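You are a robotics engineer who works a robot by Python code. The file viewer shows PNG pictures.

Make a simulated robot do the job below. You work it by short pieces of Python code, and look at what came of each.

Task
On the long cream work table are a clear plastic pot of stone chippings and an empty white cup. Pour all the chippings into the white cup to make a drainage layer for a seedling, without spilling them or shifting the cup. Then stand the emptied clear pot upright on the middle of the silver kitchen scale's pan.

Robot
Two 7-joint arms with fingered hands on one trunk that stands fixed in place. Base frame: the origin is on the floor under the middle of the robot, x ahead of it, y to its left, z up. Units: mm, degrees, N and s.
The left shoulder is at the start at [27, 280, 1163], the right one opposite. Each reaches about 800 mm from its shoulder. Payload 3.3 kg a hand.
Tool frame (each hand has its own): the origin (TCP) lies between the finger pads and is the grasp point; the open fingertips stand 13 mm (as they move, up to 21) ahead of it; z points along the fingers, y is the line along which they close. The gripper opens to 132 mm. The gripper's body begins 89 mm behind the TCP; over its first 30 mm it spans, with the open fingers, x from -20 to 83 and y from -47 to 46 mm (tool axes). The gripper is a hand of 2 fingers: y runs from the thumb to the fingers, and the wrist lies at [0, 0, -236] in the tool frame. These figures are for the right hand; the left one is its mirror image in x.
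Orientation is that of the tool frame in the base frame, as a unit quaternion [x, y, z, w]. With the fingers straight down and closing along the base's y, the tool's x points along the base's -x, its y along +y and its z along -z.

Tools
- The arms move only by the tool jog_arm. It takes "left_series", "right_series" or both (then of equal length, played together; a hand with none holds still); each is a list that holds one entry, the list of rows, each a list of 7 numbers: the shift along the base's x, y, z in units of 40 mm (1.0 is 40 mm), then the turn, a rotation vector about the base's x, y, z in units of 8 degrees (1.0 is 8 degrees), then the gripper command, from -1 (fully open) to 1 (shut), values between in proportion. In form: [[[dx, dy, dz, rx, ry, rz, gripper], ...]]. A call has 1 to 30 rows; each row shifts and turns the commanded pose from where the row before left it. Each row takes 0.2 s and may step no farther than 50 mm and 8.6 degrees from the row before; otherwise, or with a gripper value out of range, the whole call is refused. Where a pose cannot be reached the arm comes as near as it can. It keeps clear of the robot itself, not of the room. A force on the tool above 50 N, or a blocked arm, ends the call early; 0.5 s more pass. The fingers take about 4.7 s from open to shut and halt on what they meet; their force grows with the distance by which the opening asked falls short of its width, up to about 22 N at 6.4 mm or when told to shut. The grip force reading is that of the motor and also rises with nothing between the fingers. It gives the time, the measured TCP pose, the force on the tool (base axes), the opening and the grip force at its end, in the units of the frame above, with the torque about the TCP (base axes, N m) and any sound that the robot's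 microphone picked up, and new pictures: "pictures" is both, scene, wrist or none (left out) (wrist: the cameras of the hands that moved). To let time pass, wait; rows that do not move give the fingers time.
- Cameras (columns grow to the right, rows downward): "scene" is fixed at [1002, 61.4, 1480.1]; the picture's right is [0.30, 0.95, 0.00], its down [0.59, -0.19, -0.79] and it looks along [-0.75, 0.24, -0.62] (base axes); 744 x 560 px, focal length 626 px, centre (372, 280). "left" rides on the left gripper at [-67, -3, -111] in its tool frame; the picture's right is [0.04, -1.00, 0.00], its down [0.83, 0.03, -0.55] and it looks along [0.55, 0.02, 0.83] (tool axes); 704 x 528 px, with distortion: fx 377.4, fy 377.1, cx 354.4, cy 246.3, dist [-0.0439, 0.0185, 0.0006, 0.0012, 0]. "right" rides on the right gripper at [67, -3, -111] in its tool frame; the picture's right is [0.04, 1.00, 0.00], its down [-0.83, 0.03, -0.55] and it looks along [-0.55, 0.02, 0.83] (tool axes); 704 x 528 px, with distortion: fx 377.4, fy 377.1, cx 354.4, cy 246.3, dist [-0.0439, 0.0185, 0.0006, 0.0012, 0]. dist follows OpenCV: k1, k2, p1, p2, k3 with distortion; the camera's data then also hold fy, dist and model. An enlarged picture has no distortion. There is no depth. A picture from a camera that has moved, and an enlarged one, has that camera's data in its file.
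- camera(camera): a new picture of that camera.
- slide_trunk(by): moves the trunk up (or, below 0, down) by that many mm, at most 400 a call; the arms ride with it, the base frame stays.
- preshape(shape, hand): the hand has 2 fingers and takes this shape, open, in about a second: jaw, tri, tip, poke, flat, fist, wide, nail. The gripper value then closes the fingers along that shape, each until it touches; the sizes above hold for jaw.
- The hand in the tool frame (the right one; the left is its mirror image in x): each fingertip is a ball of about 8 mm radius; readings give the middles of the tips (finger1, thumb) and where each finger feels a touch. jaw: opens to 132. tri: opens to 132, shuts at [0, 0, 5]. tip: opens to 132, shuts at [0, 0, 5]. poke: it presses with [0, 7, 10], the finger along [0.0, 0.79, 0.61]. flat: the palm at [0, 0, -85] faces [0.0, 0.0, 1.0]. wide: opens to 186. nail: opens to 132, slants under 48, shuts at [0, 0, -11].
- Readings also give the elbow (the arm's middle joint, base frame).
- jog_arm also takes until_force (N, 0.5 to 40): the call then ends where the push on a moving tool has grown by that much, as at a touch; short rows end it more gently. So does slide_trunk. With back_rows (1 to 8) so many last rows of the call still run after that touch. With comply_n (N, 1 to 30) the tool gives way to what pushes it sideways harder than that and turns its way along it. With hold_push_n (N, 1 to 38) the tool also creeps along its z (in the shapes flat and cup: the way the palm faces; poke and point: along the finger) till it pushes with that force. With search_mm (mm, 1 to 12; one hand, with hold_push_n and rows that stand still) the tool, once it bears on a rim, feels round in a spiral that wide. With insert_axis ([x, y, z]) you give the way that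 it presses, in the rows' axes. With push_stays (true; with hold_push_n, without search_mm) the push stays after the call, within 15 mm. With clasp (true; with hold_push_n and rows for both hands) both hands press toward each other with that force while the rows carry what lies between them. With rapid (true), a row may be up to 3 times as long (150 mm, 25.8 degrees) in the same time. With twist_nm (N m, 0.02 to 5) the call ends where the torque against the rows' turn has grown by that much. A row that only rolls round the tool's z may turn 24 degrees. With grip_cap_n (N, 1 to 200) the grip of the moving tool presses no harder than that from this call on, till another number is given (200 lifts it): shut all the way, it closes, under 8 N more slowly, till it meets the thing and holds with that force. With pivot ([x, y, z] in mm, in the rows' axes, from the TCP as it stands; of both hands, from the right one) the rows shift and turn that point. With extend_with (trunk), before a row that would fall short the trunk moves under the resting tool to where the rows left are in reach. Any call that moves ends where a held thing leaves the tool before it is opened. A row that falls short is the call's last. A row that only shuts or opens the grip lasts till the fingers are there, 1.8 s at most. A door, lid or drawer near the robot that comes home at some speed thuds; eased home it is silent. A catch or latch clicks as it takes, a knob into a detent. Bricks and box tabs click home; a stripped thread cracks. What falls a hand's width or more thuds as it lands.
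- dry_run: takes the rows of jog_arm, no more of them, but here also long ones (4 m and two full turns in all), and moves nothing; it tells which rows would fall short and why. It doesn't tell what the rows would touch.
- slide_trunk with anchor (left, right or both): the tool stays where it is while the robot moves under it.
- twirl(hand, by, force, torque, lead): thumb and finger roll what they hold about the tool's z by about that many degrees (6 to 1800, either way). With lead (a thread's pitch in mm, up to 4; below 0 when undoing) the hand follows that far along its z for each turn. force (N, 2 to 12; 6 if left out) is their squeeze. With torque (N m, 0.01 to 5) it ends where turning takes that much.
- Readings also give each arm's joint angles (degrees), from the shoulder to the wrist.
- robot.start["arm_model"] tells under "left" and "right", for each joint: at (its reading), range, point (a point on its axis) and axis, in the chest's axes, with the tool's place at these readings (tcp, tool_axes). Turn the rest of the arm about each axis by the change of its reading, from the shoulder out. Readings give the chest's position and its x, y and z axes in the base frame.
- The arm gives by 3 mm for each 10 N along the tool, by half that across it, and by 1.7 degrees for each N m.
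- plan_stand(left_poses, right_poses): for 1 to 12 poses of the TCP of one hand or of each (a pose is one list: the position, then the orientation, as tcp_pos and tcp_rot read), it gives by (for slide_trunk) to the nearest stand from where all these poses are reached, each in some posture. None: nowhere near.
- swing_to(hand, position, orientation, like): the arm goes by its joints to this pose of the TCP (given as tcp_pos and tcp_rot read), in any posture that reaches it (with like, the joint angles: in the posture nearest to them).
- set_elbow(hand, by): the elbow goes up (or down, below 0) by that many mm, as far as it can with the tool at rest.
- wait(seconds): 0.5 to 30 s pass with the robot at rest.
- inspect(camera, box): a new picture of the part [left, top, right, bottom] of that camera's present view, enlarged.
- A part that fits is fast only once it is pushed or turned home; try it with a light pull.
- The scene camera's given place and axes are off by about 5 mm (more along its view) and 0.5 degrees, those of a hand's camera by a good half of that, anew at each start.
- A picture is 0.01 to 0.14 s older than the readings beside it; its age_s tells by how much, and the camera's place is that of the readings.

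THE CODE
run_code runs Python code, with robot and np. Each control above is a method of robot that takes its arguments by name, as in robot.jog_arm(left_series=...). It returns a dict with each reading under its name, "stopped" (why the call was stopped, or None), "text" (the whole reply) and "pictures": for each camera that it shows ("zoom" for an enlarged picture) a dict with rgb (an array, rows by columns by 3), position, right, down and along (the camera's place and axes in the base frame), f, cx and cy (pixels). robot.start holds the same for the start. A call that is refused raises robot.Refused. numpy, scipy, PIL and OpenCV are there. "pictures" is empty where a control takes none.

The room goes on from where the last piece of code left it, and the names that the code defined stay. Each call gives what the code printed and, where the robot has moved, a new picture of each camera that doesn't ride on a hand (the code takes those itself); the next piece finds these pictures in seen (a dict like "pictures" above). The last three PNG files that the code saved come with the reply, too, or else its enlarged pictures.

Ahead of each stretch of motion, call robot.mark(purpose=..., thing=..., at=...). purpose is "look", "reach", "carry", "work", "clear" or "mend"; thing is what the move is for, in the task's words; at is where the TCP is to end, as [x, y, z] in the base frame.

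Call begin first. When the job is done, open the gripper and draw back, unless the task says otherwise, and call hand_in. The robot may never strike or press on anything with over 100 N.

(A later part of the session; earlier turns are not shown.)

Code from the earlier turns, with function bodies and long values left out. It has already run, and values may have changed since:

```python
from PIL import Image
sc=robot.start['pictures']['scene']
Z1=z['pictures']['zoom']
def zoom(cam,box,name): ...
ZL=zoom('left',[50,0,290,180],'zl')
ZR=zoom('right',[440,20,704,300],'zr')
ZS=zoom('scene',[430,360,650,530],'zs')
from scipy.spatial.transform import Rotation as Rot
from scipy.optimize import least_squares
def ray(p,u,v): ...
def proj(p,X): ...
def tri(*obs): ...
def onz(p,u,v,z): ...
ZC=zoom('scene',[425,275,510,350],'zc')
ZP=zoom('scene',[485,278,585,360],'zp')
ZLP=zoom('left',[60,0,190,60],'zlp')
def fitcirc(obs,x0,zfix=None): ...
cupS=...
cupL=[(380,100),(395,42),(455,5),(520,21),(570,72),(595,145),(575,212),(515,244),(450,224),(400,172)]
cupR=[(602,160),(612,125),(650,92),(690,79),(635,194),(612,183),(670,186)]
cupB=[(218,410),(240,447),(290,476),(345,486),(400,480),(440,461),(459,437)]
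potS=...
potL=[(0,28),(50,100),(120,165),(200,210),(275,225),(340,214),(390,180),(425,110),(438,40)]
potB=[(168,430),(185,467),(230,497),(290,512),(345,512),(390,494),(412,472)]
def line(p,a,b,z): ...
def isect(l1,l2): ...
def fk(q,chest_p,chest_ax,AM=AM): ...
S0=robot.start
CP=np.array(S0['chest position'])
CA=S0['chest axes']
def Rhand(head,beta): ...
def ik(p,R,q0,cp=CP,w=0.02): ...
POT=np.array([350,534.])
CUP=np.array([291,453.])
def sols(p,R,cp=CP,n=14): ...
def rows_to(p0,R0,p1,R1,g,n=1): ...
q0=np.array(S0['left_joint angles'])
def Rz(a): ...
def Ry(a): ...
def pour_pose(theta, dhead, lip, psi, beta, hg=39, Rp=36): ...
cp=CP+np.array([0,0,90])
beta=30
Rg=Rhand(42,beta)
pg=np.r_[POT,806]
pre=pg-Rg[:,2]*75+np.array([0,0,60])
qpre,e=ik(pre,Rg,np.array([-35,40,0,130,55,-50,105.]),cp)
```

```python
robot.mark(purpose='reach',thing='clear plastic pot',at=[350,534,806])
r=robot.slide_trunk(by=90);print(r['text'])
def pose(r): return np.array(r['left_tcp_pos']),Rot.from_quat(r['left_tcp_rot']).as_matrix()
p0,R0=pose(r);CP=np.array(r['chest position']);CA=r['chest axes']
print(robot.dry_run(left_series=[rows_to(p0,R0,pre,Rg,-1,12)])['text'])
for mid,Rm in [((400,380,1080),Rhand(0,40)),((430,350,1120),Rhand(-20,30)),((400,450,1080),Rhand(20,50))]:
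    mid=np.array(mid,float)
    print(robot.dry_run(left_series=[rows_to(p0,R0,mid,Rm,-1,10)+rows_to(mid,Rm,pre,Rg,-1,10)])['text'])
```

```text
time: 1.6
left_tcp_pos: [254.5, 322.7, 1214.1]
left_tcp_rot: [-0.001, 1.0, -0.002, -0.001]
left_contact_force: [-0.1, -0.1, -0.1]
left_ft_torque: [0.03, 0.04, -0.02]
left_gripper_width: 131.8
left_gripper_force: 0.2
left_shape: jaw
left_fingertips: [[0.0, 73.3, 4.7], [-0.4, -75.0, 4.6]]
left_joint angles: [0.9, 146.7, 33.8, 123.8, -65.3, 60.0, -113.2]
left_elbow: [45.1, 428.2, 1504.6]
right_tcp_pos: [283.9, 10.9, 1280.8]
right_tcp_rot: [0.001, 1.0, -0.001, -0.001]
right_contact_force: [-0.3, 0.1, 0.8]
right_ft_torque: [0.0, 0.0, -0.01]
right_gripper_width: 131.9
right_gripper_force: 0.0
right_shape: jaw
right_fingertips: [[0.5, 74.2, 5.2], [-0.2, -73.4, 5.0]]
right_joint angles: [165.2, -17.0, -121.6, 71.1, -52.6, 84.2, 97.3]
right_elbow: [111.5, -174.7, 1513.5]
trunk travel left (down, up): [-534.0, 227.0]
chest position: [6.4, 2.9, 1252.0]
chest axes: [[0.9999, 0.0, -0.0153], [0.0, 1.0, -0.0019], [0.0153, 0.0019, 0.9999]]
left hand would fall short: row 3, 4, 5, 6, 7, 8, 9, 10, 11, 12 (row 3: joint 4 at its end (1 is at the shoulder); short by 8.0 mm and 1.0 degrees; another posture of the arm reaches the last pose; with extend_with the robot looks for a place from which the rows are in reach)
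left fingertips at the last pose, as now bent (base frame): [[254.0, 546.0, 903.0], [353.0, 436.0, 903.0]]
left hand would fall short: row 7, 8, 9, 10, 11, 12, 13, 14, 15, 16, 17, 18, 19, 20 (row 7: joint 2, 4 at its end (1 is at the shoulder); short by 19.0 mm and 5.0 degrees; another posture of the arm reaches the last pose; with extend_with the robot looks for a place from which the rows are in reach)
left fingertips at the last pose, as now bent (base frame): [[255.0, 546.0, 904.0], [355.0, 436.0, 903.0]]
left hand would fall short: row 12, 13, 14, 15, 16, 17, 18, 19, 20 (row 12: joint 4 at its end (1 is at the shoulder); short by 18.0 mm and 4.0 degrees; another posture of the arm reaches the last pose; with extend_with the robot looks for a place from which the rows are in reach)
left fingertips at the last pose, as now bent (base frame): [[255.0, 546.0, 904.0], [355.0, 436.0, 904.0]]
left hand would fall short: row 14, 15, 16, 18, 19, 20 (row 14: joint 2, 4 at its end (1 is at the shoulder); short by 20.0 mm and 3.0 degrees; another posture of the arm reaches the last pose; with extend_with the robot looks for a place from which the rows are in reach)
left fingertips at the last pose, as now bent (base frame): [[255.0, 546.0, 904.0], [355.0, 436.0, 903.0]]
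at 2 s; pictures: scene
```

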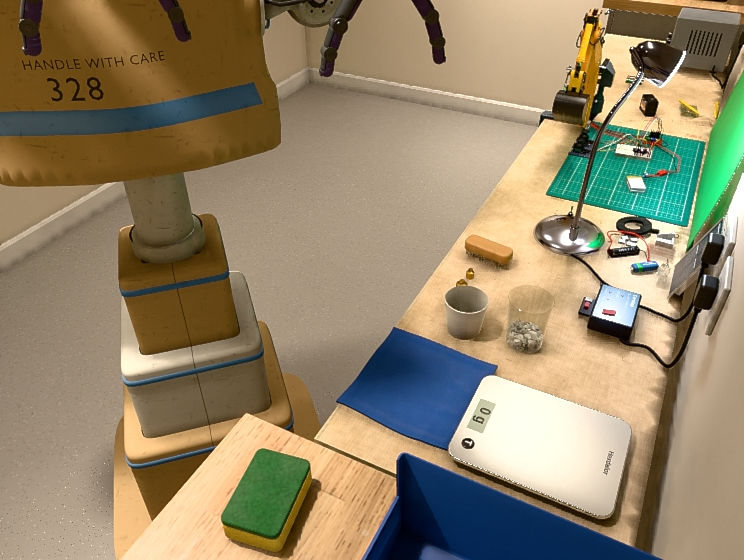

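```python
ZL2=zoom('left',[80,0,320,180],'zl2')
pre=np.array([310,498,918.])
qpre,e=ik(pre,Rg,np.array([-35,40,-5,133,55,-50,105.]),CP);print(qpre,e)
r=robot.swing_to(hand='left',position=pre.tolist(),orientation=Rot.from_matrix(Rg).as_quat().tolist(),like=qpre.tolist())
def show(r):
    print('\n'.join(l for l in r['text'].split('\n') if not l.startswith('right') and not l.startswith('chest axes') and not l.startswith('trunk')))
show(r)
P1=robot.camera(camera='left')['pictures']['left'];Image.fromarray(P1['rgb']).save('p1.png')
print({k:v for k,v in P1.items() if k!='rgb'})
```

```text
zl2 (525, 704, 3) {'position': array([ 321.3,  319. , 1324.5]), 'right': array([-0.04  , -0.9992,  0.0037]), 'down': array([-0.8316,  0.0353,  0.5543]), 'along': array([-0.554 ,  0.0192, -0.8323]), 'f': 1057.0, 'cx': 796.2, 'cy': 710.9, 'age_s': 0.112}
[-25.7081276   20.09834732  -9.77741696 134.63670234  67.56748453 -48.06217418  80.94445208] 0.017589860426954703
time: 6.9
left_tcp_pos: [310.1, 497.7, 917.3]
left_tcp_rot: [-0.31, 0.81, 0.178, 0.466]
left_contact_force: [0.3, 0.6, -0.6]
left_ft_torque: [0.02, -0.05, -0.01]
left_gripper_width: 131.8
left_gripper_force: 0.1
left_shape: jaw
left_fingertips: [[0.0, 73.3, 4.7], [-0.4, -75.0, 4.6]]
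left_joint angles: [-25.4, 19.5, -9.5, 135.1, 67.9, -48.3, 79.6]
left_elbow: [-74.8, 370.6, 992.5]
chest position: [5.2, 2.3, 1251.3]
{'position': array([ 265.4,  453.4, 1031.3]), 'right': array([ 0.6535, -0.756 , -0.0361]), 'down': array([-0.6892, -0.5747, -0.4413]), 'along': array([ 0.3129,  0.3134, -0.8967]), 'f': 377.4, 'cx': 354.4, 'cy': 246.3, 'fy': 377.1, 'dist': array([-0.0439,  0.0185,  0.0006,  0.0012,  0.    ]), 'model': 'radial', 'age_s': 0.106}
at 7 s; pictures: scene, zl2.png, p1.png
```

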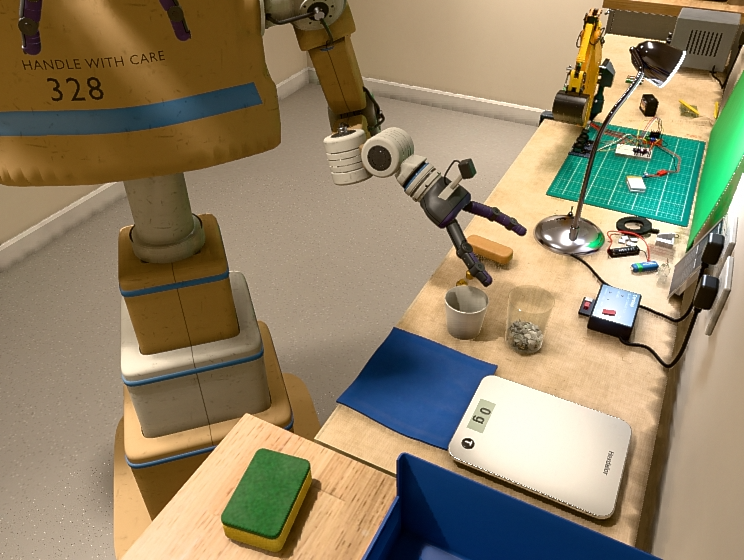

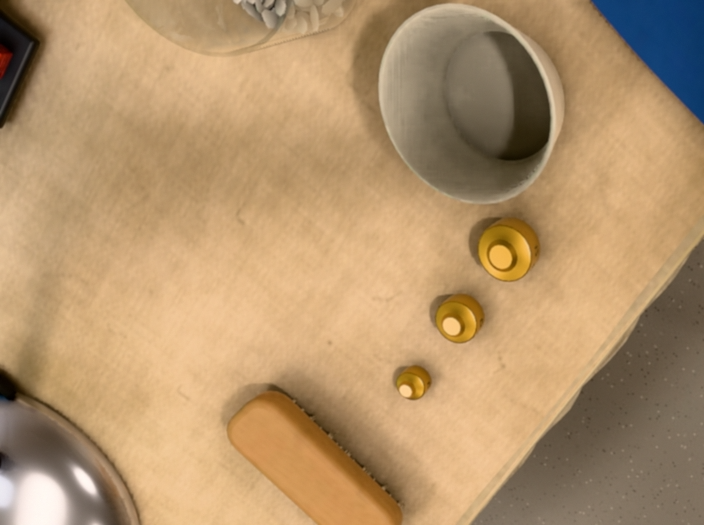

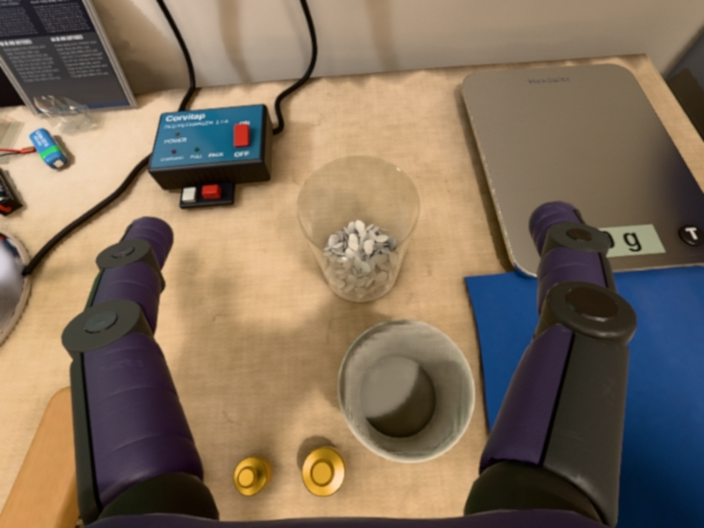

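```python
A=zoom('left',[255,148,465,308],'a')
B=zoom('left',[300,310,510,470],'b')
C=zoom('left',[440,40,704,300],'c')
```

```text
a (525, 704, 3) {'position': array([ 265.4,  453.4, 1031.3]), 'right': array([ 0.6535, -0.756 , -0.0361]), 'down': array([-0.6892, -0.5747, -0.4413]), 'along': array([ 0.3129,  0.3134, -0.8967]), 'f': 1229.4, 'cx': 333.9, 'cy': 322.5, 'age_s': 0.106}
b (525, 704, 3) {'position': array([ 265.4,  453.4, 1031.3]), 'right': array([ 0.6535, -0.756 , -0.0361]), 'down': array([-0.6892, -0.5747, -0.4413]), 'along': array([ 0.3129,  0.3134, -0.8967]), 'f': 1209.4, 'cx': 187.3, 'cy': -204.7, 'age_s': 0.106}
c (525, 704, 3) {'position': array([ 265.4,  453.4, 1031.3]), 'right': array([ 0.6535, -0.756 , -0.0361]), 'down': array([-0.6892, -0.5747, -0.4413]), 'along': array([ 0.3129,  0.3134, -0.8967]), 'f': 742.6, 'cx': -62.5, 'cy': 416.9, 'age_s': 0.106}
at 7 s; pictures: a.png, b.png, c.png
```

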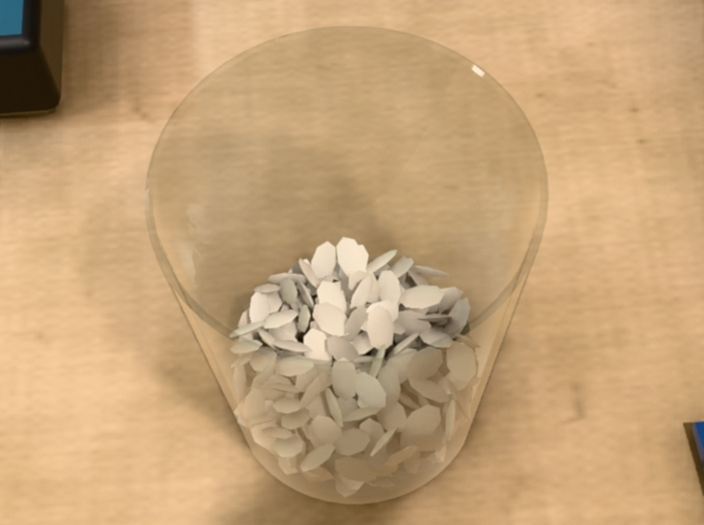

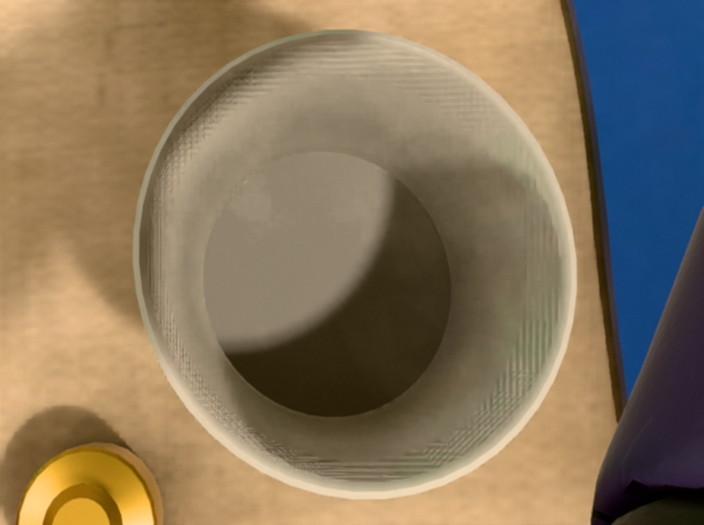

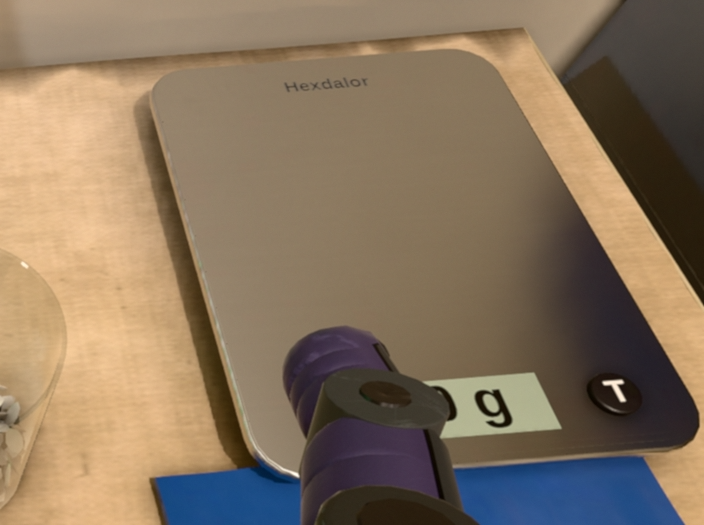

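```python
potA=[(145,200),(160,132),(205,78),(270,40),(345,26),(420,38),(490,76),(535,135),(549,195),(535,255),(165,272)]
cupB2=[(133,255),(150,160),(200,87),(270,42),(345,29),(430,47),(510,103),(560,180),(577,275),(555,375),(490,458),(430,490),(370,499),(290,486),(215,440),(158,360)]
print('pot',fitcirc([(A,potA),(ZP,potS)],[350,534,36,845]))
print('pot LL',fitcirc([(A,potA),(ZLP,potL)],[350,534,36,845]))
for z in (840,843,846,849):print(z,fitcirc([(A,potA)],[350,534,36,0],z))
potAB=[(252,452),(285,485),(320,499),(358,504),(400,497),(440,474),(465,445)]
for z in (748,751,754,757):print('pb',z,fitcirc([(A,potAB)],[350,534,30,0],z))
print('cup',fitcirc([(B,cupB2),(ZC,cupS)],[291,453,36,818]))
print('cup LL',fitcirc([(B,cupB2),(ZL,cupL)],[291,453,36,818]))
for z in (815,818,821):print(z,fitcirc([(B,cupB2)],[291,453,36,0],z))
cupF=[(203,280),(235,190),(320,151),(400,180),(451,285),(420,372),(335,417),(250,385)]
for z in (753,757):print('floor',z,fitcirc([(B,cupF)],[291,453,26,0],z))
print('lcd',tri((C,535,373),(ZS,183,242)),tri((C,562,429),(ZS,129,222)),'T',tri((C,615,391),(ZS,135,273)))
print('cloth',tri((C,155,478),(ZS,233,17)),tri((C,155,478),(ZS,233,17),(ZR,547,256)))
for z in (768,770,772):
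    e1=line(C,(157,110),(252,440),z);e2=line(C,(190,69),(440,49),z);e3=line(C,(505,82),(690,410),z);e4=line(C,(660,448),(460,463),z)
    cs=np.array([isect(e1,e2),isect(e2,e3),isect(e3,e4),isect(e4,e1)])
    print(z,cs.round(1).tolist(),cs.mean(0).round(1),[round(np.linalg.norm(cs[i]-cs[i-1]),1) for i in range(4)])
# hand camera check against the fingertips
p,R=pose(r)
print(proj(P1,[p+R@np.array(t) for t in r['left_fingertips']]))
print(proj(seen['scene'],[p+R@np.array(t) for t in r['left_fingertips']]))
D=zoom('scene',[420,190,560,300],'d')
print(proj(D,[p+R@np.array(t) for t in r['left_fingertips']]))
```

```text
pot (array([351. , 532.6,  36.2, 845.9]), np.float64(1.12))
pot LL (array([347.9, 531. ,  34.1, 855. ]), np.float64(0.63))
840 (array([354.7, 537. ,  36.9]), np.float64(0.16))
843 (array([353.3, 535.7,  36.3]), np.float64(0.16))
846 (array([351.9, 534.4,  35.7]), np.float64(0.16))
849 (array([350.5, 533.1,  35.1]), np.float64(0.16))
pb 748 (array([354.7, 536.8,  31.1]), np.float64(0.1))
pb 751 (array([353.7, 535.9,  30.8]), np.float64(0.1))
pb 754 (array([352.8, 535. ,  30.5]), np.float64(0.1))
pb 757 (array([351.8, 534.1,  30.1]), np.float64(0.1))
cup (array([293.7, 451.1,  36.2, 819.7]), np.float64(1.52))
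cup LL (array([293. , 452.6,  35.1, 827.1]), np.float64(0.54))
815 (array([295. , 452.6,  37. ]), np.float64(0.14))
818 (array([294.6, 452.7,  36.5]), np.float64(0.14))
821 (array([294.2, 452.7,  36. ]), np.float64(0.14))
floor 753 (array([294.6, 452.8,  26.3]), np.float64(0.18))
floor 757 (array([294.2, 452.8,  26. ]), np.float64(0.18))
lcd (array([518. , 377.3, 772.3]), [1.1, 1.1]) (array([501.2, 360.1, 771.8]), [1.3, 1.3]) T (array([527.6, 351.3, 773.5]), [1.8, 1.8])
cloth (array([393.7, 464.9, 759.4]), [1.5, 1.5]) (array([392.9, 465. , 758.5]), [2.1, 1.2, 1.2])
768 [[571.5, 591.2], [692.2, 469.9], [533.2, 316.7], [416.0, 435.3]] [553.2 453.3] [np.float64(220.2), np.float64(171.1), np.float64(220.8), np.float64(166.8)]
770 [[569.2, 590.1], [689.0, 469.8], [531.1, 317.7], [414.9, 435.5]] [551.1 453.3] [np.float64(218.4), np.float64(169.8), np.float64(219.3), np.float64(165.5)]
772 [[566.8, 589.1], [685.7, 469.7], [529.1, 318.7], [413.8, 435.6]] [548.8 453.3] [np.float64(216.7), np.float64(168.4), np.float64(217.5), np.float64(164.2)]
[[153.23870081 229.38642002]
 [566.20478308 214.5398017 ]]
[[524.8093974  230.99227627]
 [490.17730563 278.92330498]]
d (560, 744, 3) {'position': array([1002. ,   61.4, 1480.1]), 'right': array([0.3006, 0.9538, 0.    ]), 'down': array([ 0.5877, -0.1852, -0.7876]), 'along': array([-0.7512,  0.2367, -0.6161]), 'f': 3184.4, 'cx': -228.7, 'cy': 458.2, 'age_s': 0.125}
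[[549.24763403 208.70328464]
 [372.93678983 452.71858092]]
at 7 s; pictures: d.png
```

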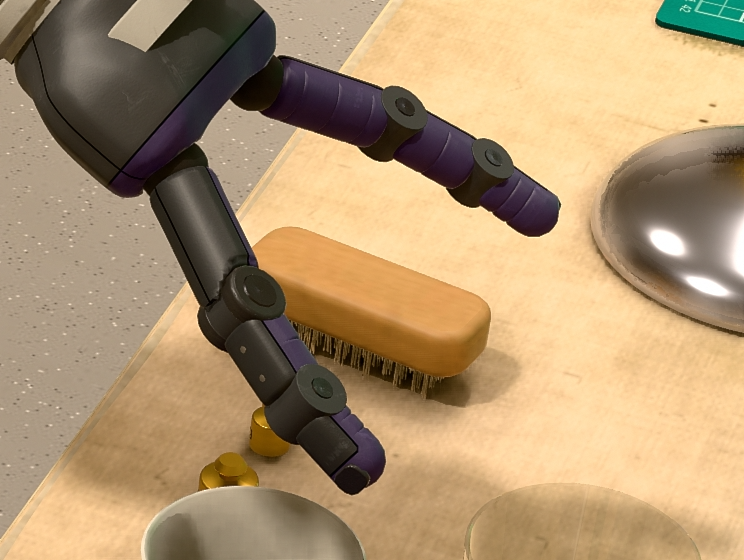

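```python
F1=zoom('left',[90,195,210,285],'f1')
F2=zoom('left',[500,185,620,275],'f2')
tips=np.array([p+R@np.array(t) for t in r['left_fingertips']])
from PIL import ImageDraw
for Z,t,n in ((F1,tips[0],'f1'),(F2,tips[1],'f2')):
    im=Image.fromarray(Z['rgb']);d=ImageDraw.Draw(im)
    v=t-Z['position'];v/=np.linalg.norm(v);a=np.cross(v,[0,0,1]);a/=np.linalg.norm(a);b=np.cross(v,a)
    pts=proj(Z,[t+8*(a*np.cos(k)+b*np.sin(k)) for k in np.linspace(0,2*np.pi,50)])
    d.line([tuple(x) for x in pts],fill=(0,255,0));im.save(n+'.png')
W=zoom('left',[215,425,365,515],'w')
```

```text
f1 (525, 704, 3) {'position': array([ 265.4,  453.4, 1031.3]), 'right': array([ 0.6535, -0.756 , -0.0361]), 'down': array([-0.6892, -0.5747, -0.4413]), 'along': array([ 0.3129,  0.3134, -0.8967]), 'f': 2133.3, 'cx': 1526.5, 'cy': 299.3, 'age_s': 0.106}
f2 (525, 704, 3) {'position': array([ 265.4,  453.4, 1031.3]), 'right': array([ 0.6535, -0.756 , -0.0361]), 'down': array([-0.6892, -0.5747, -0.4413]), 'along': array([ 0.3129,  0.3134, -0.8967]), 'f': 2150.1, 'cx': -833.7, 'cy': 357.6, 'age_s': 0.106}
w (525, 704, 3) {'position': array([ 265.4,  453.4, 1031.3]), 'right': array([ 0.6535, -0.756 , -0.0361]), 'down': array([-0.6892, -0.5747, -0.4413]), 'along': array([ 0.3129,  0.3134, -0.8967]), 'f': 1732.0, 'cx': 655.2, 'cy': -781.5, 'age_s': 0.106}
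at 7 s; pictures: f1.png, f2.png, w.png
```

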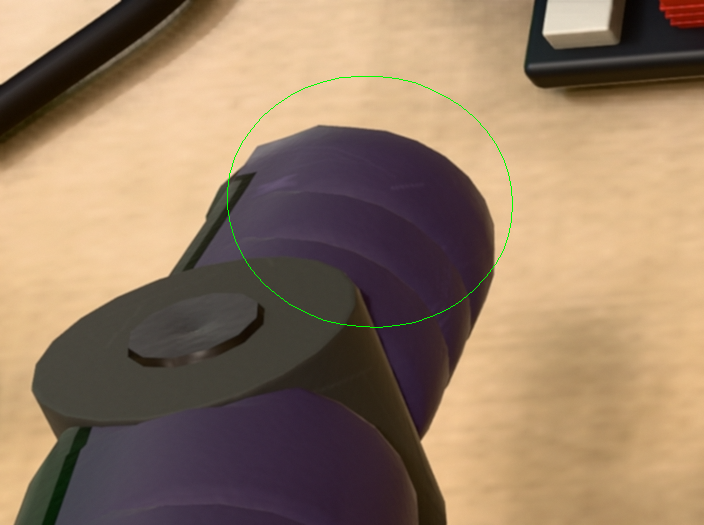

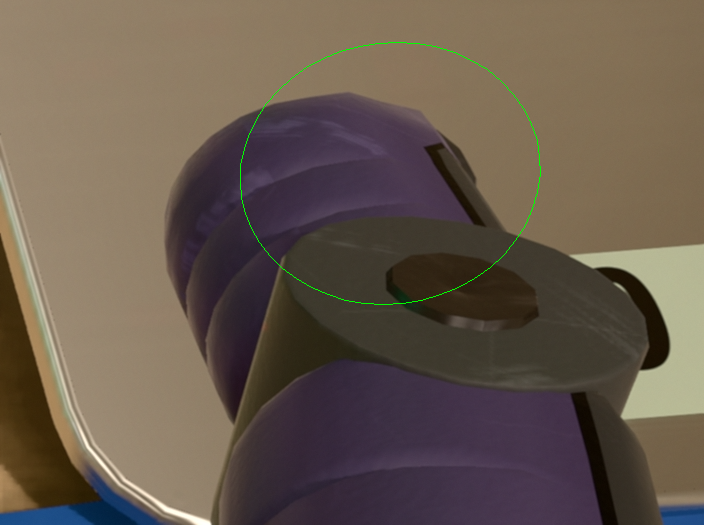

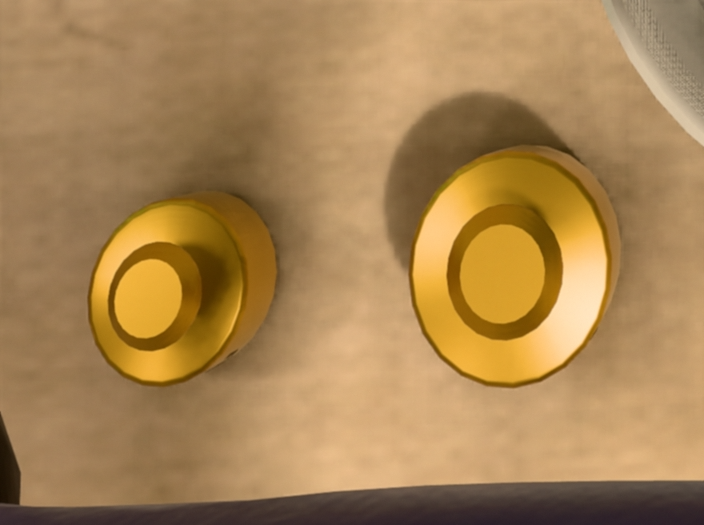

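```python
def corr(Z,c):
    M=np.c_[Z['right'],Z['down'],Z['along']]
    M2=M@Rot.from_rotvec(np.radians(c[3:])).as_matrix()
    Y=dict(Z);Y['position']=Z['position']+M@c[:3];Y['right'],Y['down'],Y['along']=M2.T
    return Y
pts_obs={
 'big':[('L',ZL,537,301),('R',ZR,685,23),('L',W,502,274),('L',ZL2,501,256)],
 'mid':[('S',Z1,196,143),('S',ZC,332,38),('L',ZL,483,380),('L',W,148,298),('L',ZL2,451,326)],
 'small':[('S',Z1,236,87),('L',ZL,431,452),('L',ZL2,405,390)],
 'clothA':[('S',ZS,233,17),('R',ZR,547,256),('L',C,155,478)],
 'clothB':[('S',sc,394,327),('R',ZR,464,59)],
 'lcd1':[('S',ZS,228,144),('R',ZR,460,350)],
 'lcd2':[('S',ZS,176,126),('R',ZR,449,332)],
 'lcd3':[('L',C,535,373),('S',ZS,183,242)],
 'lcd4':[('L',C,562,429),('S',ZS,129,222)],
 'T':[('L',C,615,391),('S',ZS,135,273)],
}
known=[('L',F1,355,250,tips[0]),('L',F2,318,222,tips[1]),('S',D,535,212,tips[0]),('S',D,358,463,tips[1])]
circ={'cup':[('S',ZC,cupS),('L',ZL,cupL),('R',ZR,cupR),('L',B,cupB2)],
      'pot':[('S',ZP,potS),('L',ZLP,potL),('L',A,potA)]}
base={'cup':[('S',ZC,cupB)],'pot':[('S',ZP,potB),('L',A,potAB)]}
names=list(pts_obs)
x0=np.r_[np.zeros(18),[293,452,36,820,29],[351,534,36,846,31],753,np.concatenate([tri(*[o[1:] for o in pts_obs[n]])[0] for n in names])]
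def res(x):
    c={'S':x[:6],'L':x[6:12],'R':x[12:18]};out=[]
    out+=list(x[:3]/np.array([4,4,7]))+list(x[3:6]/.4)+list(x[6:9]/2.3)+list(x[9:12]/.25)+list(x[12:15]/2.3)+list(x[15:18]/.25)
    def pr(k,Z,u,v,X,s):
        o,d=ray(corr(Z,c[k]),u,v);w=X-o;return list((w-d*(w@d))/s)
    for i,n in enumerate(names):
        for k,Z,u,v in pts_obs[n]: out+=pr(k,Z,u,v,x[29+3*i:32+3*i],.8)
    for k,Z,u,v,X in known: out+=pr(k,Z,u,v,X,1.5)
    for j,n in enumerate(['cup','pot']):
        q=x[18+5*j:23+5*j]
        for obs,rad,z in ((circ[n],q[2],q[3]),(base[n],q[4],x[28])):
            for k,Z,pp in obs:
                Y=corr(Z,c[k])
                for u,v in pp:
                    o,d=ray(Y,u,v);X=o+d*(z-o[2])/d[2];out.append((np.hypot(*(X[:2]-q[:2]))-rad)/1.3)
    return np.array(out)
s=least_squares(res,x0);x=s.x
sd=np.sqrt(np.diag(np.linalg.inv(s.jac.T@s.jac)))
print(x[:18].reshape(3,6).round(2));print(x[18:29].round(1),sd[18:29].round(1));print(dict(zip(names,x[29:].reshape(-1,3).round(1).tolist())),np.sqrt(np.mean(s.fun**2)))
cS,cL=x[:6],x[6:12]
```

```text
[[ 0.71 -0.16  3.82  0.14  0.24  0.27]
 [ 1.33 -1.81 -3.06  0.05  0.07  0.05]
 [ 1.03  2.47  0.13 -0.19  0.07  0.22]]
[295.5 451.7  36.  823.8  28.6 353.5 533.5  35.8 849.4  30.1 759. ] [0.8 0.9 0.2 1.3 0.9 0.8 1.  0.3 1.2 0.6 1.7]
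{'big': [231.9, 458.9, 787.4], 'mid': [200.0, 490.8, 782.8], 'small': [168.5, 522.7, 779.7], 'clothA': [395.7, 465.2, 763.8], 'clothB': [259.7, 339.5, 763.0], 'lcd1': [476.1, 420.3, 776.7], 'lcd2': [459.6, 403.3, 777.0], 'lcd3': [518.9, 377.6, 777.2], 'lcd4': [502.1, 360.6, 776.8], 'T': [528.4, 351.8, 778.5]} 0.33855448697249
at 7 s; pictures: none, as the robot has not moved
```

```python
POT=np.array([353.5,533.5]);CUP=np.array([295.5,451.7]);ZT=759;ZCUP=823.8;ZPOT=849.4
def rows_path(poses,gs,start):
    rows=[];pp,RR=start
    if np.isscalar(gs): gs=[gs]*len(poses)
    for (p,R),g in zip(poses,gs):
        rows.append([float(v) for v in np.r_[(p-pp)/40,np.degrees(Rot.from_matrix(R@RR.T).as_rotvec())/8,g]]);pp,RR=p,R
    return rows
def ease(s): return s*s*(3-2*s)
p0,R0=pose(r)
pg=np.r_[POT,812]
N=9
poses=[(p0+(pg-p0)*ease((i+1)/N),Rg) for i in range(N)]
rows=rows_path(poses,np.linspace(-1,-0.42,N+1)[1:],(p0,R0))
dr=robot.dry_run(left_series=[rows]);print(dr['text'])
if 'would fall short' not in dr['text']:
    robot.mark(purpose='reach',thing='clear plastic pot',at=pg.tolist())
    r=robot.jog_arm(left_series=[rows],pictures='wrist');show(r)
    P2=r['pictures']['left'];Image.fromarray(P2['rgb']).save('p2.png')
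    E=zoom('scene',[410,230,590,365],'e')
```

```text
every row is in reach
left fingertips at the last pose, as now bent (base frame): [[307.0, 592.0, 810.0], [407.0, 481.0, 810.0]]
time: 9.2
left_tcp_pos: [354.1, 534.2, 813.5]
left_tcp_rot: [-0.311, 0.809, 0.18, 0.465]
left_contact_force: [-0.2, 0.4, -0.1]
left_ft_torque: [0.02, -0.03, 0.04]
left_gripper_width: 87.8
left_gripper_force: 0.0
left_shape: jaw
left_fingertips: [[0.0, 48.0, 5.6], [-0.2, -51.6, 5.2]]
left_joint angles: [-20.3, 27.0, -11.0, 103.6, 44.7, -38.5, 117.8]
left_elbow: [-47.8, 407.2, 999.5]
left joints allow a turn about the tool's z of: [330.0, -80.0]
chest position: [5.5, 2.6, 1251.4]
e (560, 744, 3) {'position': array([1002. ,   61.4, 1480.1]), 'right': array([0.3006, 0.9538, 0.    ]), 'down': array([ 0.5877, -0.1852, -0.7876]), 'along': array([-0.7512,  0.2367, -0.6161]), 'f': 2585.4, 'cx': -157.1, 'cy': 207.7, 'age_s': 0.114}
at 9 s; pictures: scene, p2.png, e.png
```

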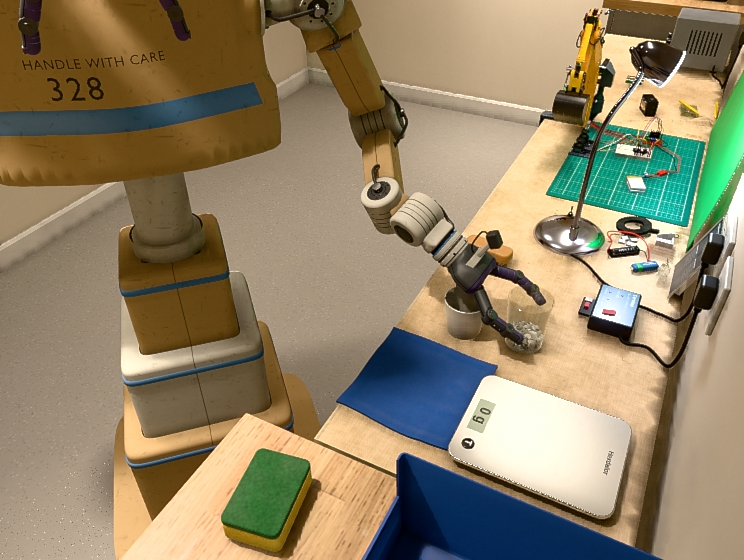

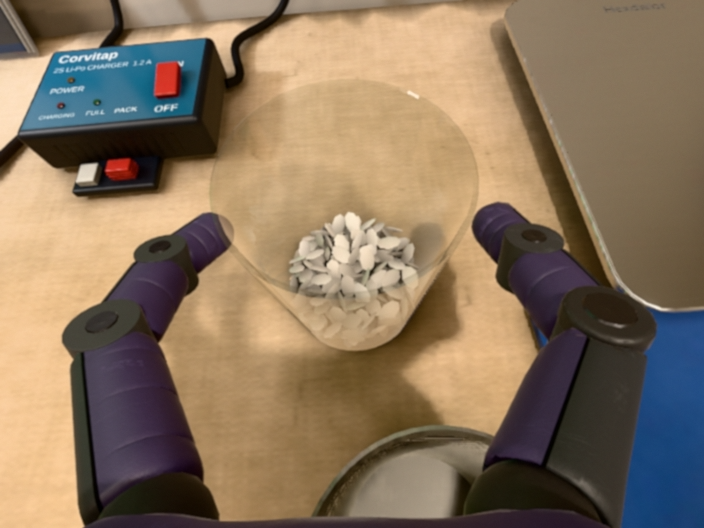

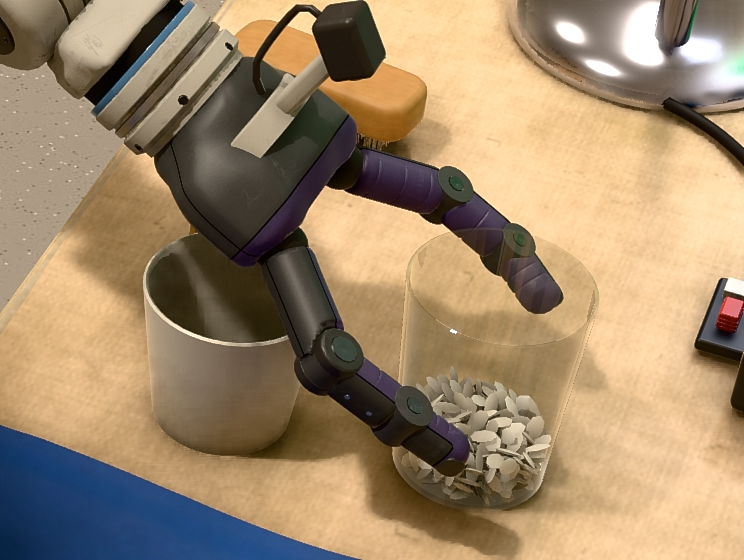

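```python
A2=zoom('left',[150,65,540,360],'a2')
def circle(c,rad,R=np.eye(3),n=72):
    a=np.linspace(0,2*np.pi,n);return np.array(c)+(R@np.c_[rad*np.cos(a),rad*np.sin(a),0*a].T).T
def overlay(Z,c,curves,name,dots=True):
    Y=corr(Z,c);im=Image.fromarray(Z['rgb']);d=ImageDraw.Draw(im)
    for cv in curves:
        for u,v in proj(Y,cv): d.ellipse([u-1,v-1,u+1,v+1],fill=(255,0,0))
    im.save(name+'.png')
overlay(A2,cL,[circle([*POT,ZPOT],35.8,n=37),circle([*POT,ZT],30.1,n=37)],'a2o')
p,R=pose(r);tp=np.array([p+R@np.array(t) for t in r['left_fingertips']]);print(tp,tp.mean(0))
```

```text
a2 (525, 704, 3) {'position': array([309.2, 489.8, 927.2]), 'right': array([ 0.6539, -0.7556, -0.0373]), 'down': array([-0.6893, -0.5748, -0.441 ]), 'along': array([ 0.3118,  0.3141, -0.8968]), 'f': 658.3, 'cx': 369.7, 'cy': 323.2, 'age_s': 0.127}
[[325.49264293 573.05343364 810.78157851]
 [392.11435228 499.01373038 810.95530937]] [358.80349761 536.03358201 810.86844394]
at 9 s; pictures: a2.png, a2o.png
```

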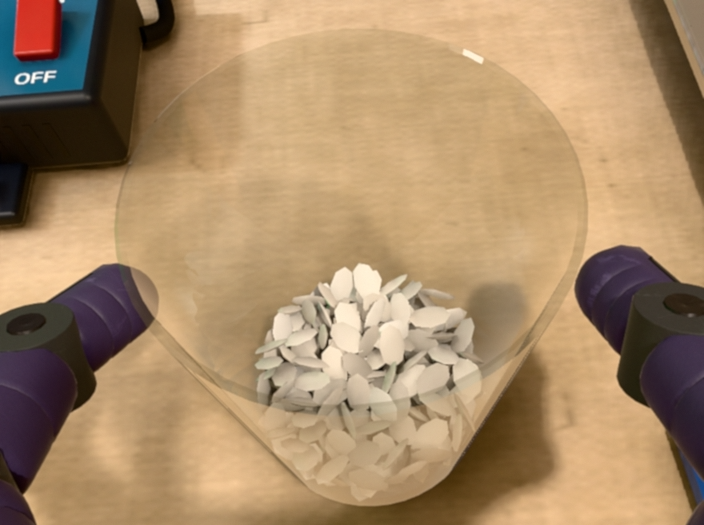

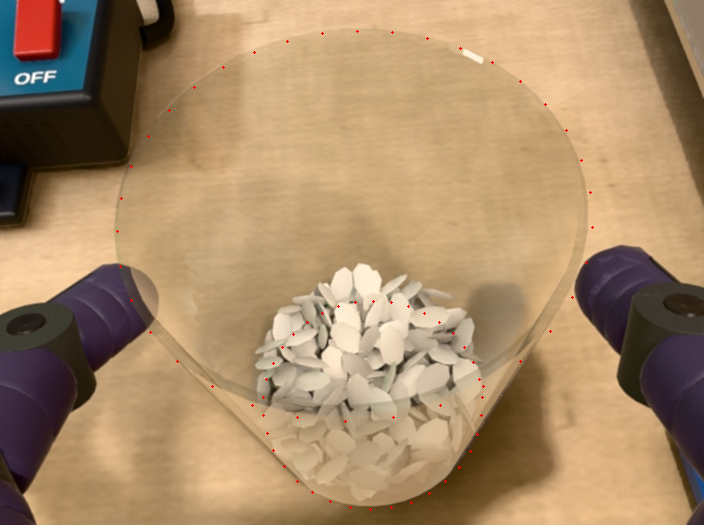

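```python
h=np.radians(42);bk=-4*np.array([np.cos(h),np.sin(h),0])
rows=[[*(bk/40),0,0,0,-0.25],[0,0,0,0,0,0,1]]
r=robot.jog_arm(left_series=[rows],grip_cap_n=13,pictures='wrist');show(r)
A3=zoom('left',[150,65,540,360],'a3')
overlay(A3,cL,[circle([*POT,ZPOT],35.8,n=37),circle([*POT,ZT],30.1,n=37)],'a3')
E=zoom('scene',[410,230,590,365],'e')
```

```text
time: 11.3
left_tcp_pos: [351.2, 530.9, 813.2]
left_tcp_rot: [-0.311, 0.809, 0.18, 0.465]
left_contact_force: [0.5, 0.5, -0.1]
left_ft_torque: [0.01, 0.0, -0.02]
left_gripper_width: 58.7
left_gripper_force: 13.6
left_shape: jaw
left_fingertips: [[-0.6, 36.1, 4.8], [-0.1, -39.7, 4.6]]
left_touch: [[0.6, 31.4, 5.1], [0.1, -34.8, 4.0]]
left_joint angles: [-20.9, 26.7, -11.2, 104.2, 45.4, -38.3, 117.2]
left_elbow: [-44.0, 405.5, 999.0]
left joints allow a turn about the tool's z of: [330.0, -80.0]
chest position: [5.5, 2.7, 1251.4]
a3 (525, 704, 3) {'position': array([307.3, 487.8, 927.3]), 'right': array([ 0.653 , -0.7565, -0.036 ]), 'down': array([-0.6894, -0.574 , -0.442 ]), 'along': array([ 0.3137,  0.3135, -0.8963]), 'f': 658.3, 'cx': 369.7, 'cy': 323.2, 'age_s': 0.095}
e (560, 744, 3) {'position': array([1002. ,   61.4, 1480.1]), 'right': array([0.3006, 0.9538, 0.    ]), 'down': array([ 0.5877, -0.1852, -0.7876]), 'along': array([-0.7512,  0.2367, -0.6161]), 'f': 2585.4, 'cx': -157.1, 'cy': 207.7, 'age_s': 0.115}
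at 11 s; pictures: scene, a3.png, e.png
```

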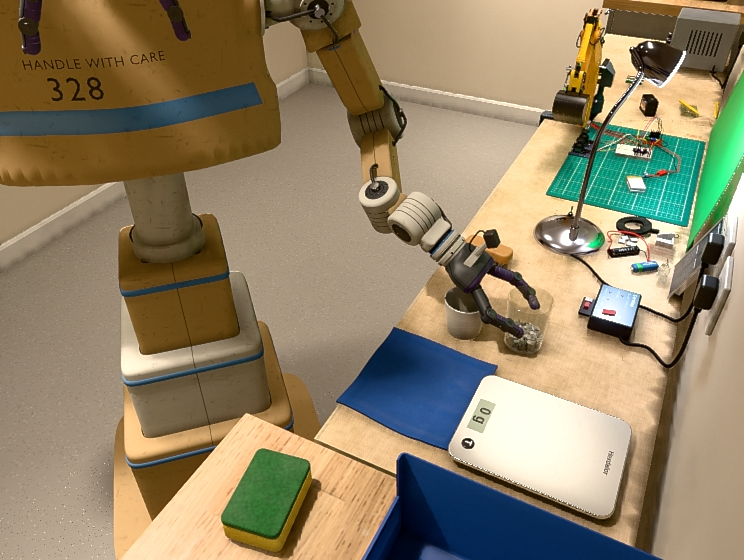

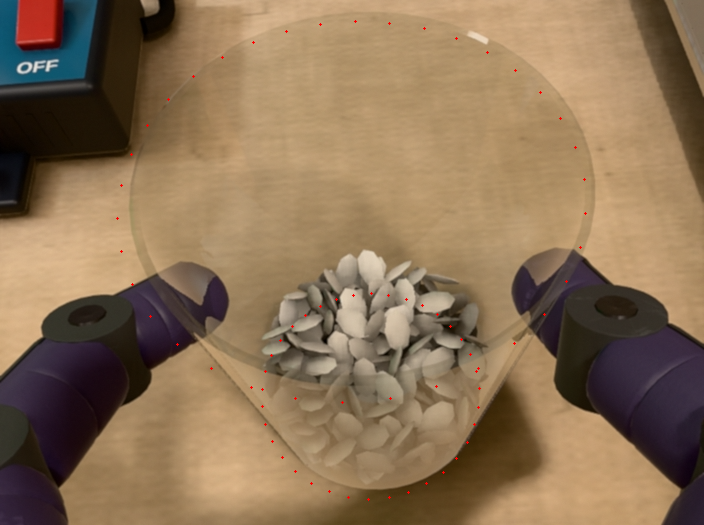

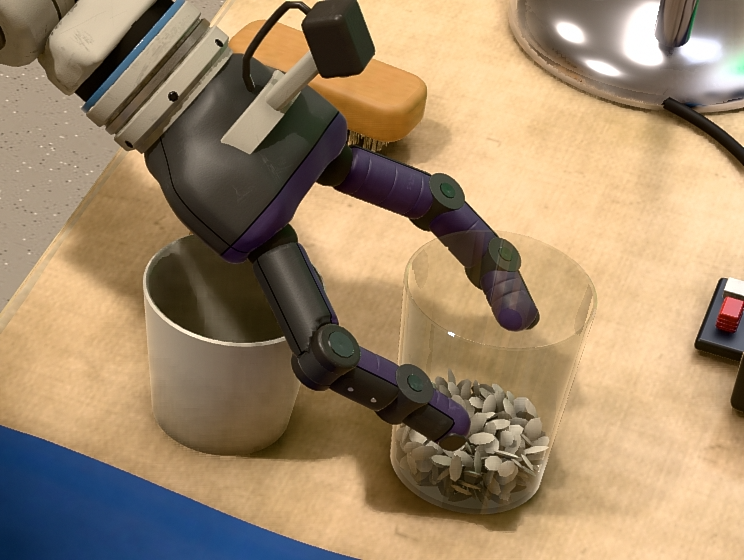

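```python
pG,RG=pose(r)
Gt=np.mean(r['left_touch'],0);HR=ZPOT-(pG+RG@Gt)[2];HB=(pG+RG@Gt)[2]-ZT;print(Gt,pG+RG@Gt,HR,HB)
PSI=60;DH=-100
Rpt=RG.T@Rz(42-PSI)       # pot axes in the tool frame (x to the lip)
def tool_from_pot(G,Rpot):
    R=Rpot@Rpt.T;return G-R@Gt,R
def pot_from_tool(p,R): return p+R@Gt,R@Rpt
def lip_pose(th,s,z,dh=DH,lat=0):
    Rpot=Rz(dh)@Ry(th);lip=np.r_[CUP,ZCUP+z]+Rz(dh)@[-s,lat,0]
    return tool_from_pot(lip-Rpot@[35.8,0,HR],Rpot)
potpts=np.vstack([circle([0,0,z],30.1+5.7*(z+HB)/(HR+HB),n=73) for z in np.linspace(-HB,HR,31)])
sph=[]
for sg in (1,-1):
    ch=np.array([[0,38,5],[0,48,-16],[0,58,-45],[0,35,-88]])*[1,sg,1]+[0,-1.7,0]
    for a,b,ra,rb in zip(ch[:-1],ch[1:],(9,12,14),(12,14,13)):
        for t in np.linspace(0,1,6): sph.append([*(a+(b-a)*t),ra+(rb-ra)*t])
for y in (-25,0,25):
    for z in (-105,-120,-140): sph.append([0,y,z,26])
for z in (-160,-190,-236): sph.append([0,0,z,45])
sph.append([-70,-3,-115,25]);sph=np.array(sph)
def dcup(X):
    rr=np.hypot(*(X[:,:2]-CUP).T);P=np.c_[rr,X[:,2]];a=np.array([28,ZT]);b=np.array([35.2,ZCUP-.8])
    t=np.clip((P-a)@(b-a)/((b-a)@(b-a)),0,1);return np.linalg.norm(P-a-t[:,None]*(b-a),axis=1)-.9
def clear(p,R):
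    G,Rp=pot_from_tool(p,R);X=G+potpts@Rp.T;Y=p+sph[:,:3]@R.T
    return np.round([dcup(X).min(),(dcup(Y)-sph[:,3]).min(),X[:,2].min()-ZT,(Y[:,2]-sph[:,3]).min()-ZT],1)
print('now',clear(pG,RG))
for th in (60,70,80,90,100,110,120,130,140):
    print(th,[(z,clear(*lip_pose(th,12,z))[:2].tolist()) for z in (-4,0,4,8,14,20)],clear(*lip_pose(th,12,2))[2:])
```

```text
[ 0.35 -1.7   4.55] [355.12368365 532.16313322 810.60689354] 38.793106457417025 51.60689354258295
now [29.9 11.5  0.  42.6]
60 [(-4, [-0.9, 6.5]), (0, [-0.7, 6.1]), (4, [-0.7, 5.6]), (8, [-0.6, 5.2]), (14, [2.1, 4.6]), (20, [7.4, 5.5])] [26.5 40.6]
70 [(-4, [-0.8, 7.6]), (0, [-0.7, 7.2]), (4, [-0.7, 6.7]), (8, [1.1, 6.4]), (14, [6.8, 7.3]), (20, [12.5, 9.8])] [41.2 46.9]
80 [(-4, [-0.7, 7.8]), (0, [-0.4, 7.3]), (4, [1.4, 7.3]), (8, [5.3, 8.1]), (14, [11.2, 10.6]), (20, [17.2, 14.3])] [56.7 52.8]
90 [(-4, [-0.7, 7.2]), (0, [1.6, 7.6]), (4, [5.5, 8.7]), (8, [9.4, 10.5]), (14, [15.4, 14.1]), (20, [21.3, 18.5])] [66.8 57.7]
100 [(-4, [1.6, 7.2]), (0, [5.5, 8.6]), (4, [9.2, 10.7]), (8, [13.1, 13.1]), (14, [19.0, 17.5]), (20, [24.8, 22.2])] [66.8 61.8]
110 [(-4, [5.6, 7.9]), (0, [9.1, 10.1]), (4, [12.8, 12.8]), (8, [16.5, 15.6]), (14, [22.0, 20.3]), (20, [27.5, 25.4])] [66.8 63.8]
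120 [(-4, [9.3, 9.0]), (0, [12.5, 11.7]), (4, [15.3, 14.7]), (8, [18.4, 17.9]), (14, [23.2, 23.0]), (20, [28.2, 28.3])] [66.8 59.9]
130 [(-4, [9.1, 10.1]), (0, [12.0, 13.2]), (4, [15.0, 16.5]), (8, [18.0, 19.9]), (14, [22.9, 25.1]), (20, [27.9, 30.4])] [66.8 41.4]
140 [(-4, [7.9, 11.2]), (0, [11.0, 14.4]), (4, [14.1, 17.8]), (8, [17.4, 21.2]), (14, [22.3, 26.3]), (20, [27.5, 31.6])] [66.8 22.8]
at 11 s; pictures: none, as the robot has not moved
```

```python
zf=lambda th: np.interp(th,[70,80,90,100,110,120,135],[17,11,6.5,3,0.5,0,2])
sf=lambda th: np.interp(th,[70,90,110,135],[14,12,13,14])
pe,Re=lip_pose(70,sf(70),zf(70));Ge,_=pot_from_tool(pe,Re);G0,_=pot_from_tool(pG,RG)
def heading(R): return np.degrees(np.arctan2(R[1,2],R[0,2]))
def pot_rot(th,hd):
    R=Ry(th)@Rpt.T;return Rz(hd-heading(R))@Ry(th)
he=heading(Re);print(Ge,he)
N=18;poses=[]
for i in range(1,N+1):
    s=i/N;sz=ease(min(1,s/0.5));sx=ease(np.clip((s-0.2)/0.8,0,1));st=ease(np.clip((s-0.1)/0.9,0,1))
    G=np.r_[G0[:2]+(Ge-G0)[:2]*sx,G0[2]+(Ge[2]-G0[2])*sz]
    poses.append(tool_from_pot(G,pot_rot(70*st,42+(he-42)*sx)))
    print(i,G.round(),round(70*st),clear(*poses[-1]))
rows=rows_path(poses,1,(pG,RG));print(max(np.linalg.norm(x[3:6]) for x in rows)*8)
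pp=[lip_pose(t,sf(t),zf(t)) for t in np.arange(76,137,6)]
dr=robot.dry_run(left_series=[rows_path(poses+pp,1,(pG,RG))]);print(dr['text'])
```

```text
[306.38737903 513.44539477 861.17297199] 13.44949084064447
1 [355. 532. 812.] 0 [30.  12.8  1.7 44.3]
2 [355. 532. 817.] 0 [30.3 16.8  6.4 49. ]
3 [355. 532. 824.] 1 [30.8 22.6 12.5 55.1]
4 [355. 532. 832.] 4 [31.  28.3 19.3 61.7]
5 [354. 532. 840.] 7 [30.2 32.2 26.1 68. ]
6 [352. 531. 848.] 12 [28.5 32.6 32.4 73.3]
7 [348. 530. 855.] 17 [26.8 30.7 37.6 77.1]
8 [344. 528. 859.] 23 [25.8 26.4 41.2 78.5]
9 [340. 526. 861.] 29 [25.5 19.9 42.4 77. ]
10 [335. 524. 861.] 36 [24.6 13.7 42.7 73.8]
11 [330. 522. 861.] 42 [23.2  8.9 43.7 70.9]
12 [325. 520. 861.] 48 [20.8  5.5 45.4 68.4]
13 [320. 519. 861.] 54 [18.   3.5 47.5 66.3]
14 [316. 517. 861.] 59 [15.2  3.2 49.9 64.6]
15 [312. 516. 861.] 64 [13.   5.  52.3 63.4]
16 [309. 514. 861.] 67 [11.5  7.5 54.3 62.6]
17 [307. 514. 861.] 69 [10.6  9.3 55.7 62.1]
18 [306. 513. 861.] 70 [10.3  9.9 56.2 61.9]
10.760114878218227
every row is in reach
left fingertips at the last pose, as now bent (base frame): [[312.0, 440.0, 900.0], [283.0, 494.0, 855.0]]
at 11 s; pictures: scene
```

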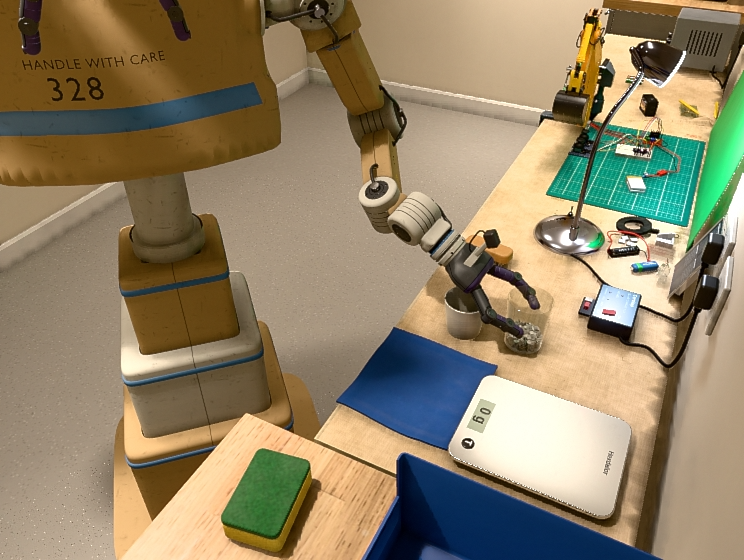

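```python
N=26;poses=[];cl=[]
Ge2=Ge+[0,0,3]
for i in range(1,N+1):
    s=i/N;sz=ease(min(1,s/0.5));sx=ease(np.clip((s-0.2)/0.8,0,1));st=ease(np.clip((s-0.1)/0.9,0,1))
    G=np.r_[G0[:2]+(Ge2-G0)[:2]*sx,G0[2]+(Ge2[2]+15-G0[2])*sz-15*ease(np.clip((s-.65)/.35,0,1))]
    poses.append(tool_from_pot(G,pot_rot(70*st,42+(he-42)*sx)));cl.append(clear(*poses[-1]))
print(np.min(cl,0))
rows=rows_path(poses,1,(pG,RG));print(max(np.linalg.norm(x[3:6]) for x in rows)*8)
dr=robot.dry_run(left_series=[rows]);print(dr['text'])
def state(r,tag='s',box=[400,215,580,350]):
    p,R=pose(r);G,Rp=pot_from_tool(p,R)
    u=Rp[:,2];th=np.degrees(np.arccos(u[2]))
    print('tilt',round(th,1),'dh',round(np.degrees(np.arctan2(u[1],u[0])),1),'lip',(Rz(-DH)@(G+Rp@[35.8,0,HR]-np.r_[CUP,ZCUP])).round(1),'clear',clear(p,R))
    cv=[circle(G+u*HR,35.8,Rp,37),circle(G-u*HB,30.1,Rp,37),circle([*CUP,ZCUP],36,n=37)]
    H=robot.camera(camera='left')['pictures']['left'];overlay(H,cL,cv,tag+'h')
    Z=robot.inspect(camera='scene',box=box)['pictures']['zoom'];overlay(Z,cS,cv,tag+'z')
    return H,Z
if 'would fall short' not in dr['text'] and np.min(cl,0)[:2].min()>8:
    robot.mark(purpose='carry',thing='clear plastic pot of stone chippings',at=poses[-1][0].tolist())
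    r=robot.jog_arm(left_series=[rows]);show(r);cmd=poses[-1]
    H,Z=state(r)
```

```text
[13.1 11.3  1.2 43.8]
7.450072132051375
every row is in reach
left fingertips at the last pose, as now bent (base frame): [[327.0, 521.0, 894.0], [285.0, 506.0, 832.0]]
time: 16.8
left_tcp_pos: [303.7, 513.2, 867.8]
left_tcp_rot: [0.526, 0.714, 0.348, 0.304]
left_contact_force: [-0.6, -0.3, -0.5]
left_ft_torque: [0.01, 0.02, 0.01]
left_gripper_width: 58.7
left_gripper_force: 13.7
left_shape: jaw
left_fingertips: [[-0.6, 36.1, 4.8], [-0.1, -39.7, 4.6]]
left_touch: [[-0.2, 31.5, 4.6], [-0.6, -35.5, 3.9]]
left_joint angles: [-59.2, 51.9, 13.7, 121.5, 13.1, -24.5, 60.7]
left_elbow: [-114.2, 511.8, 1143.8]
left joints allow a turn about the tool's z of: [240.0, -120.0]
chest position: [4.5, 4.0, 1252.2]
tilt 69.6 dh -100.7 lip [-14.4  -0.5  19.9] clear [13.  11.6 58.6 64.5]
at 17 s; pictures: scene, sh.png, sz.png
```

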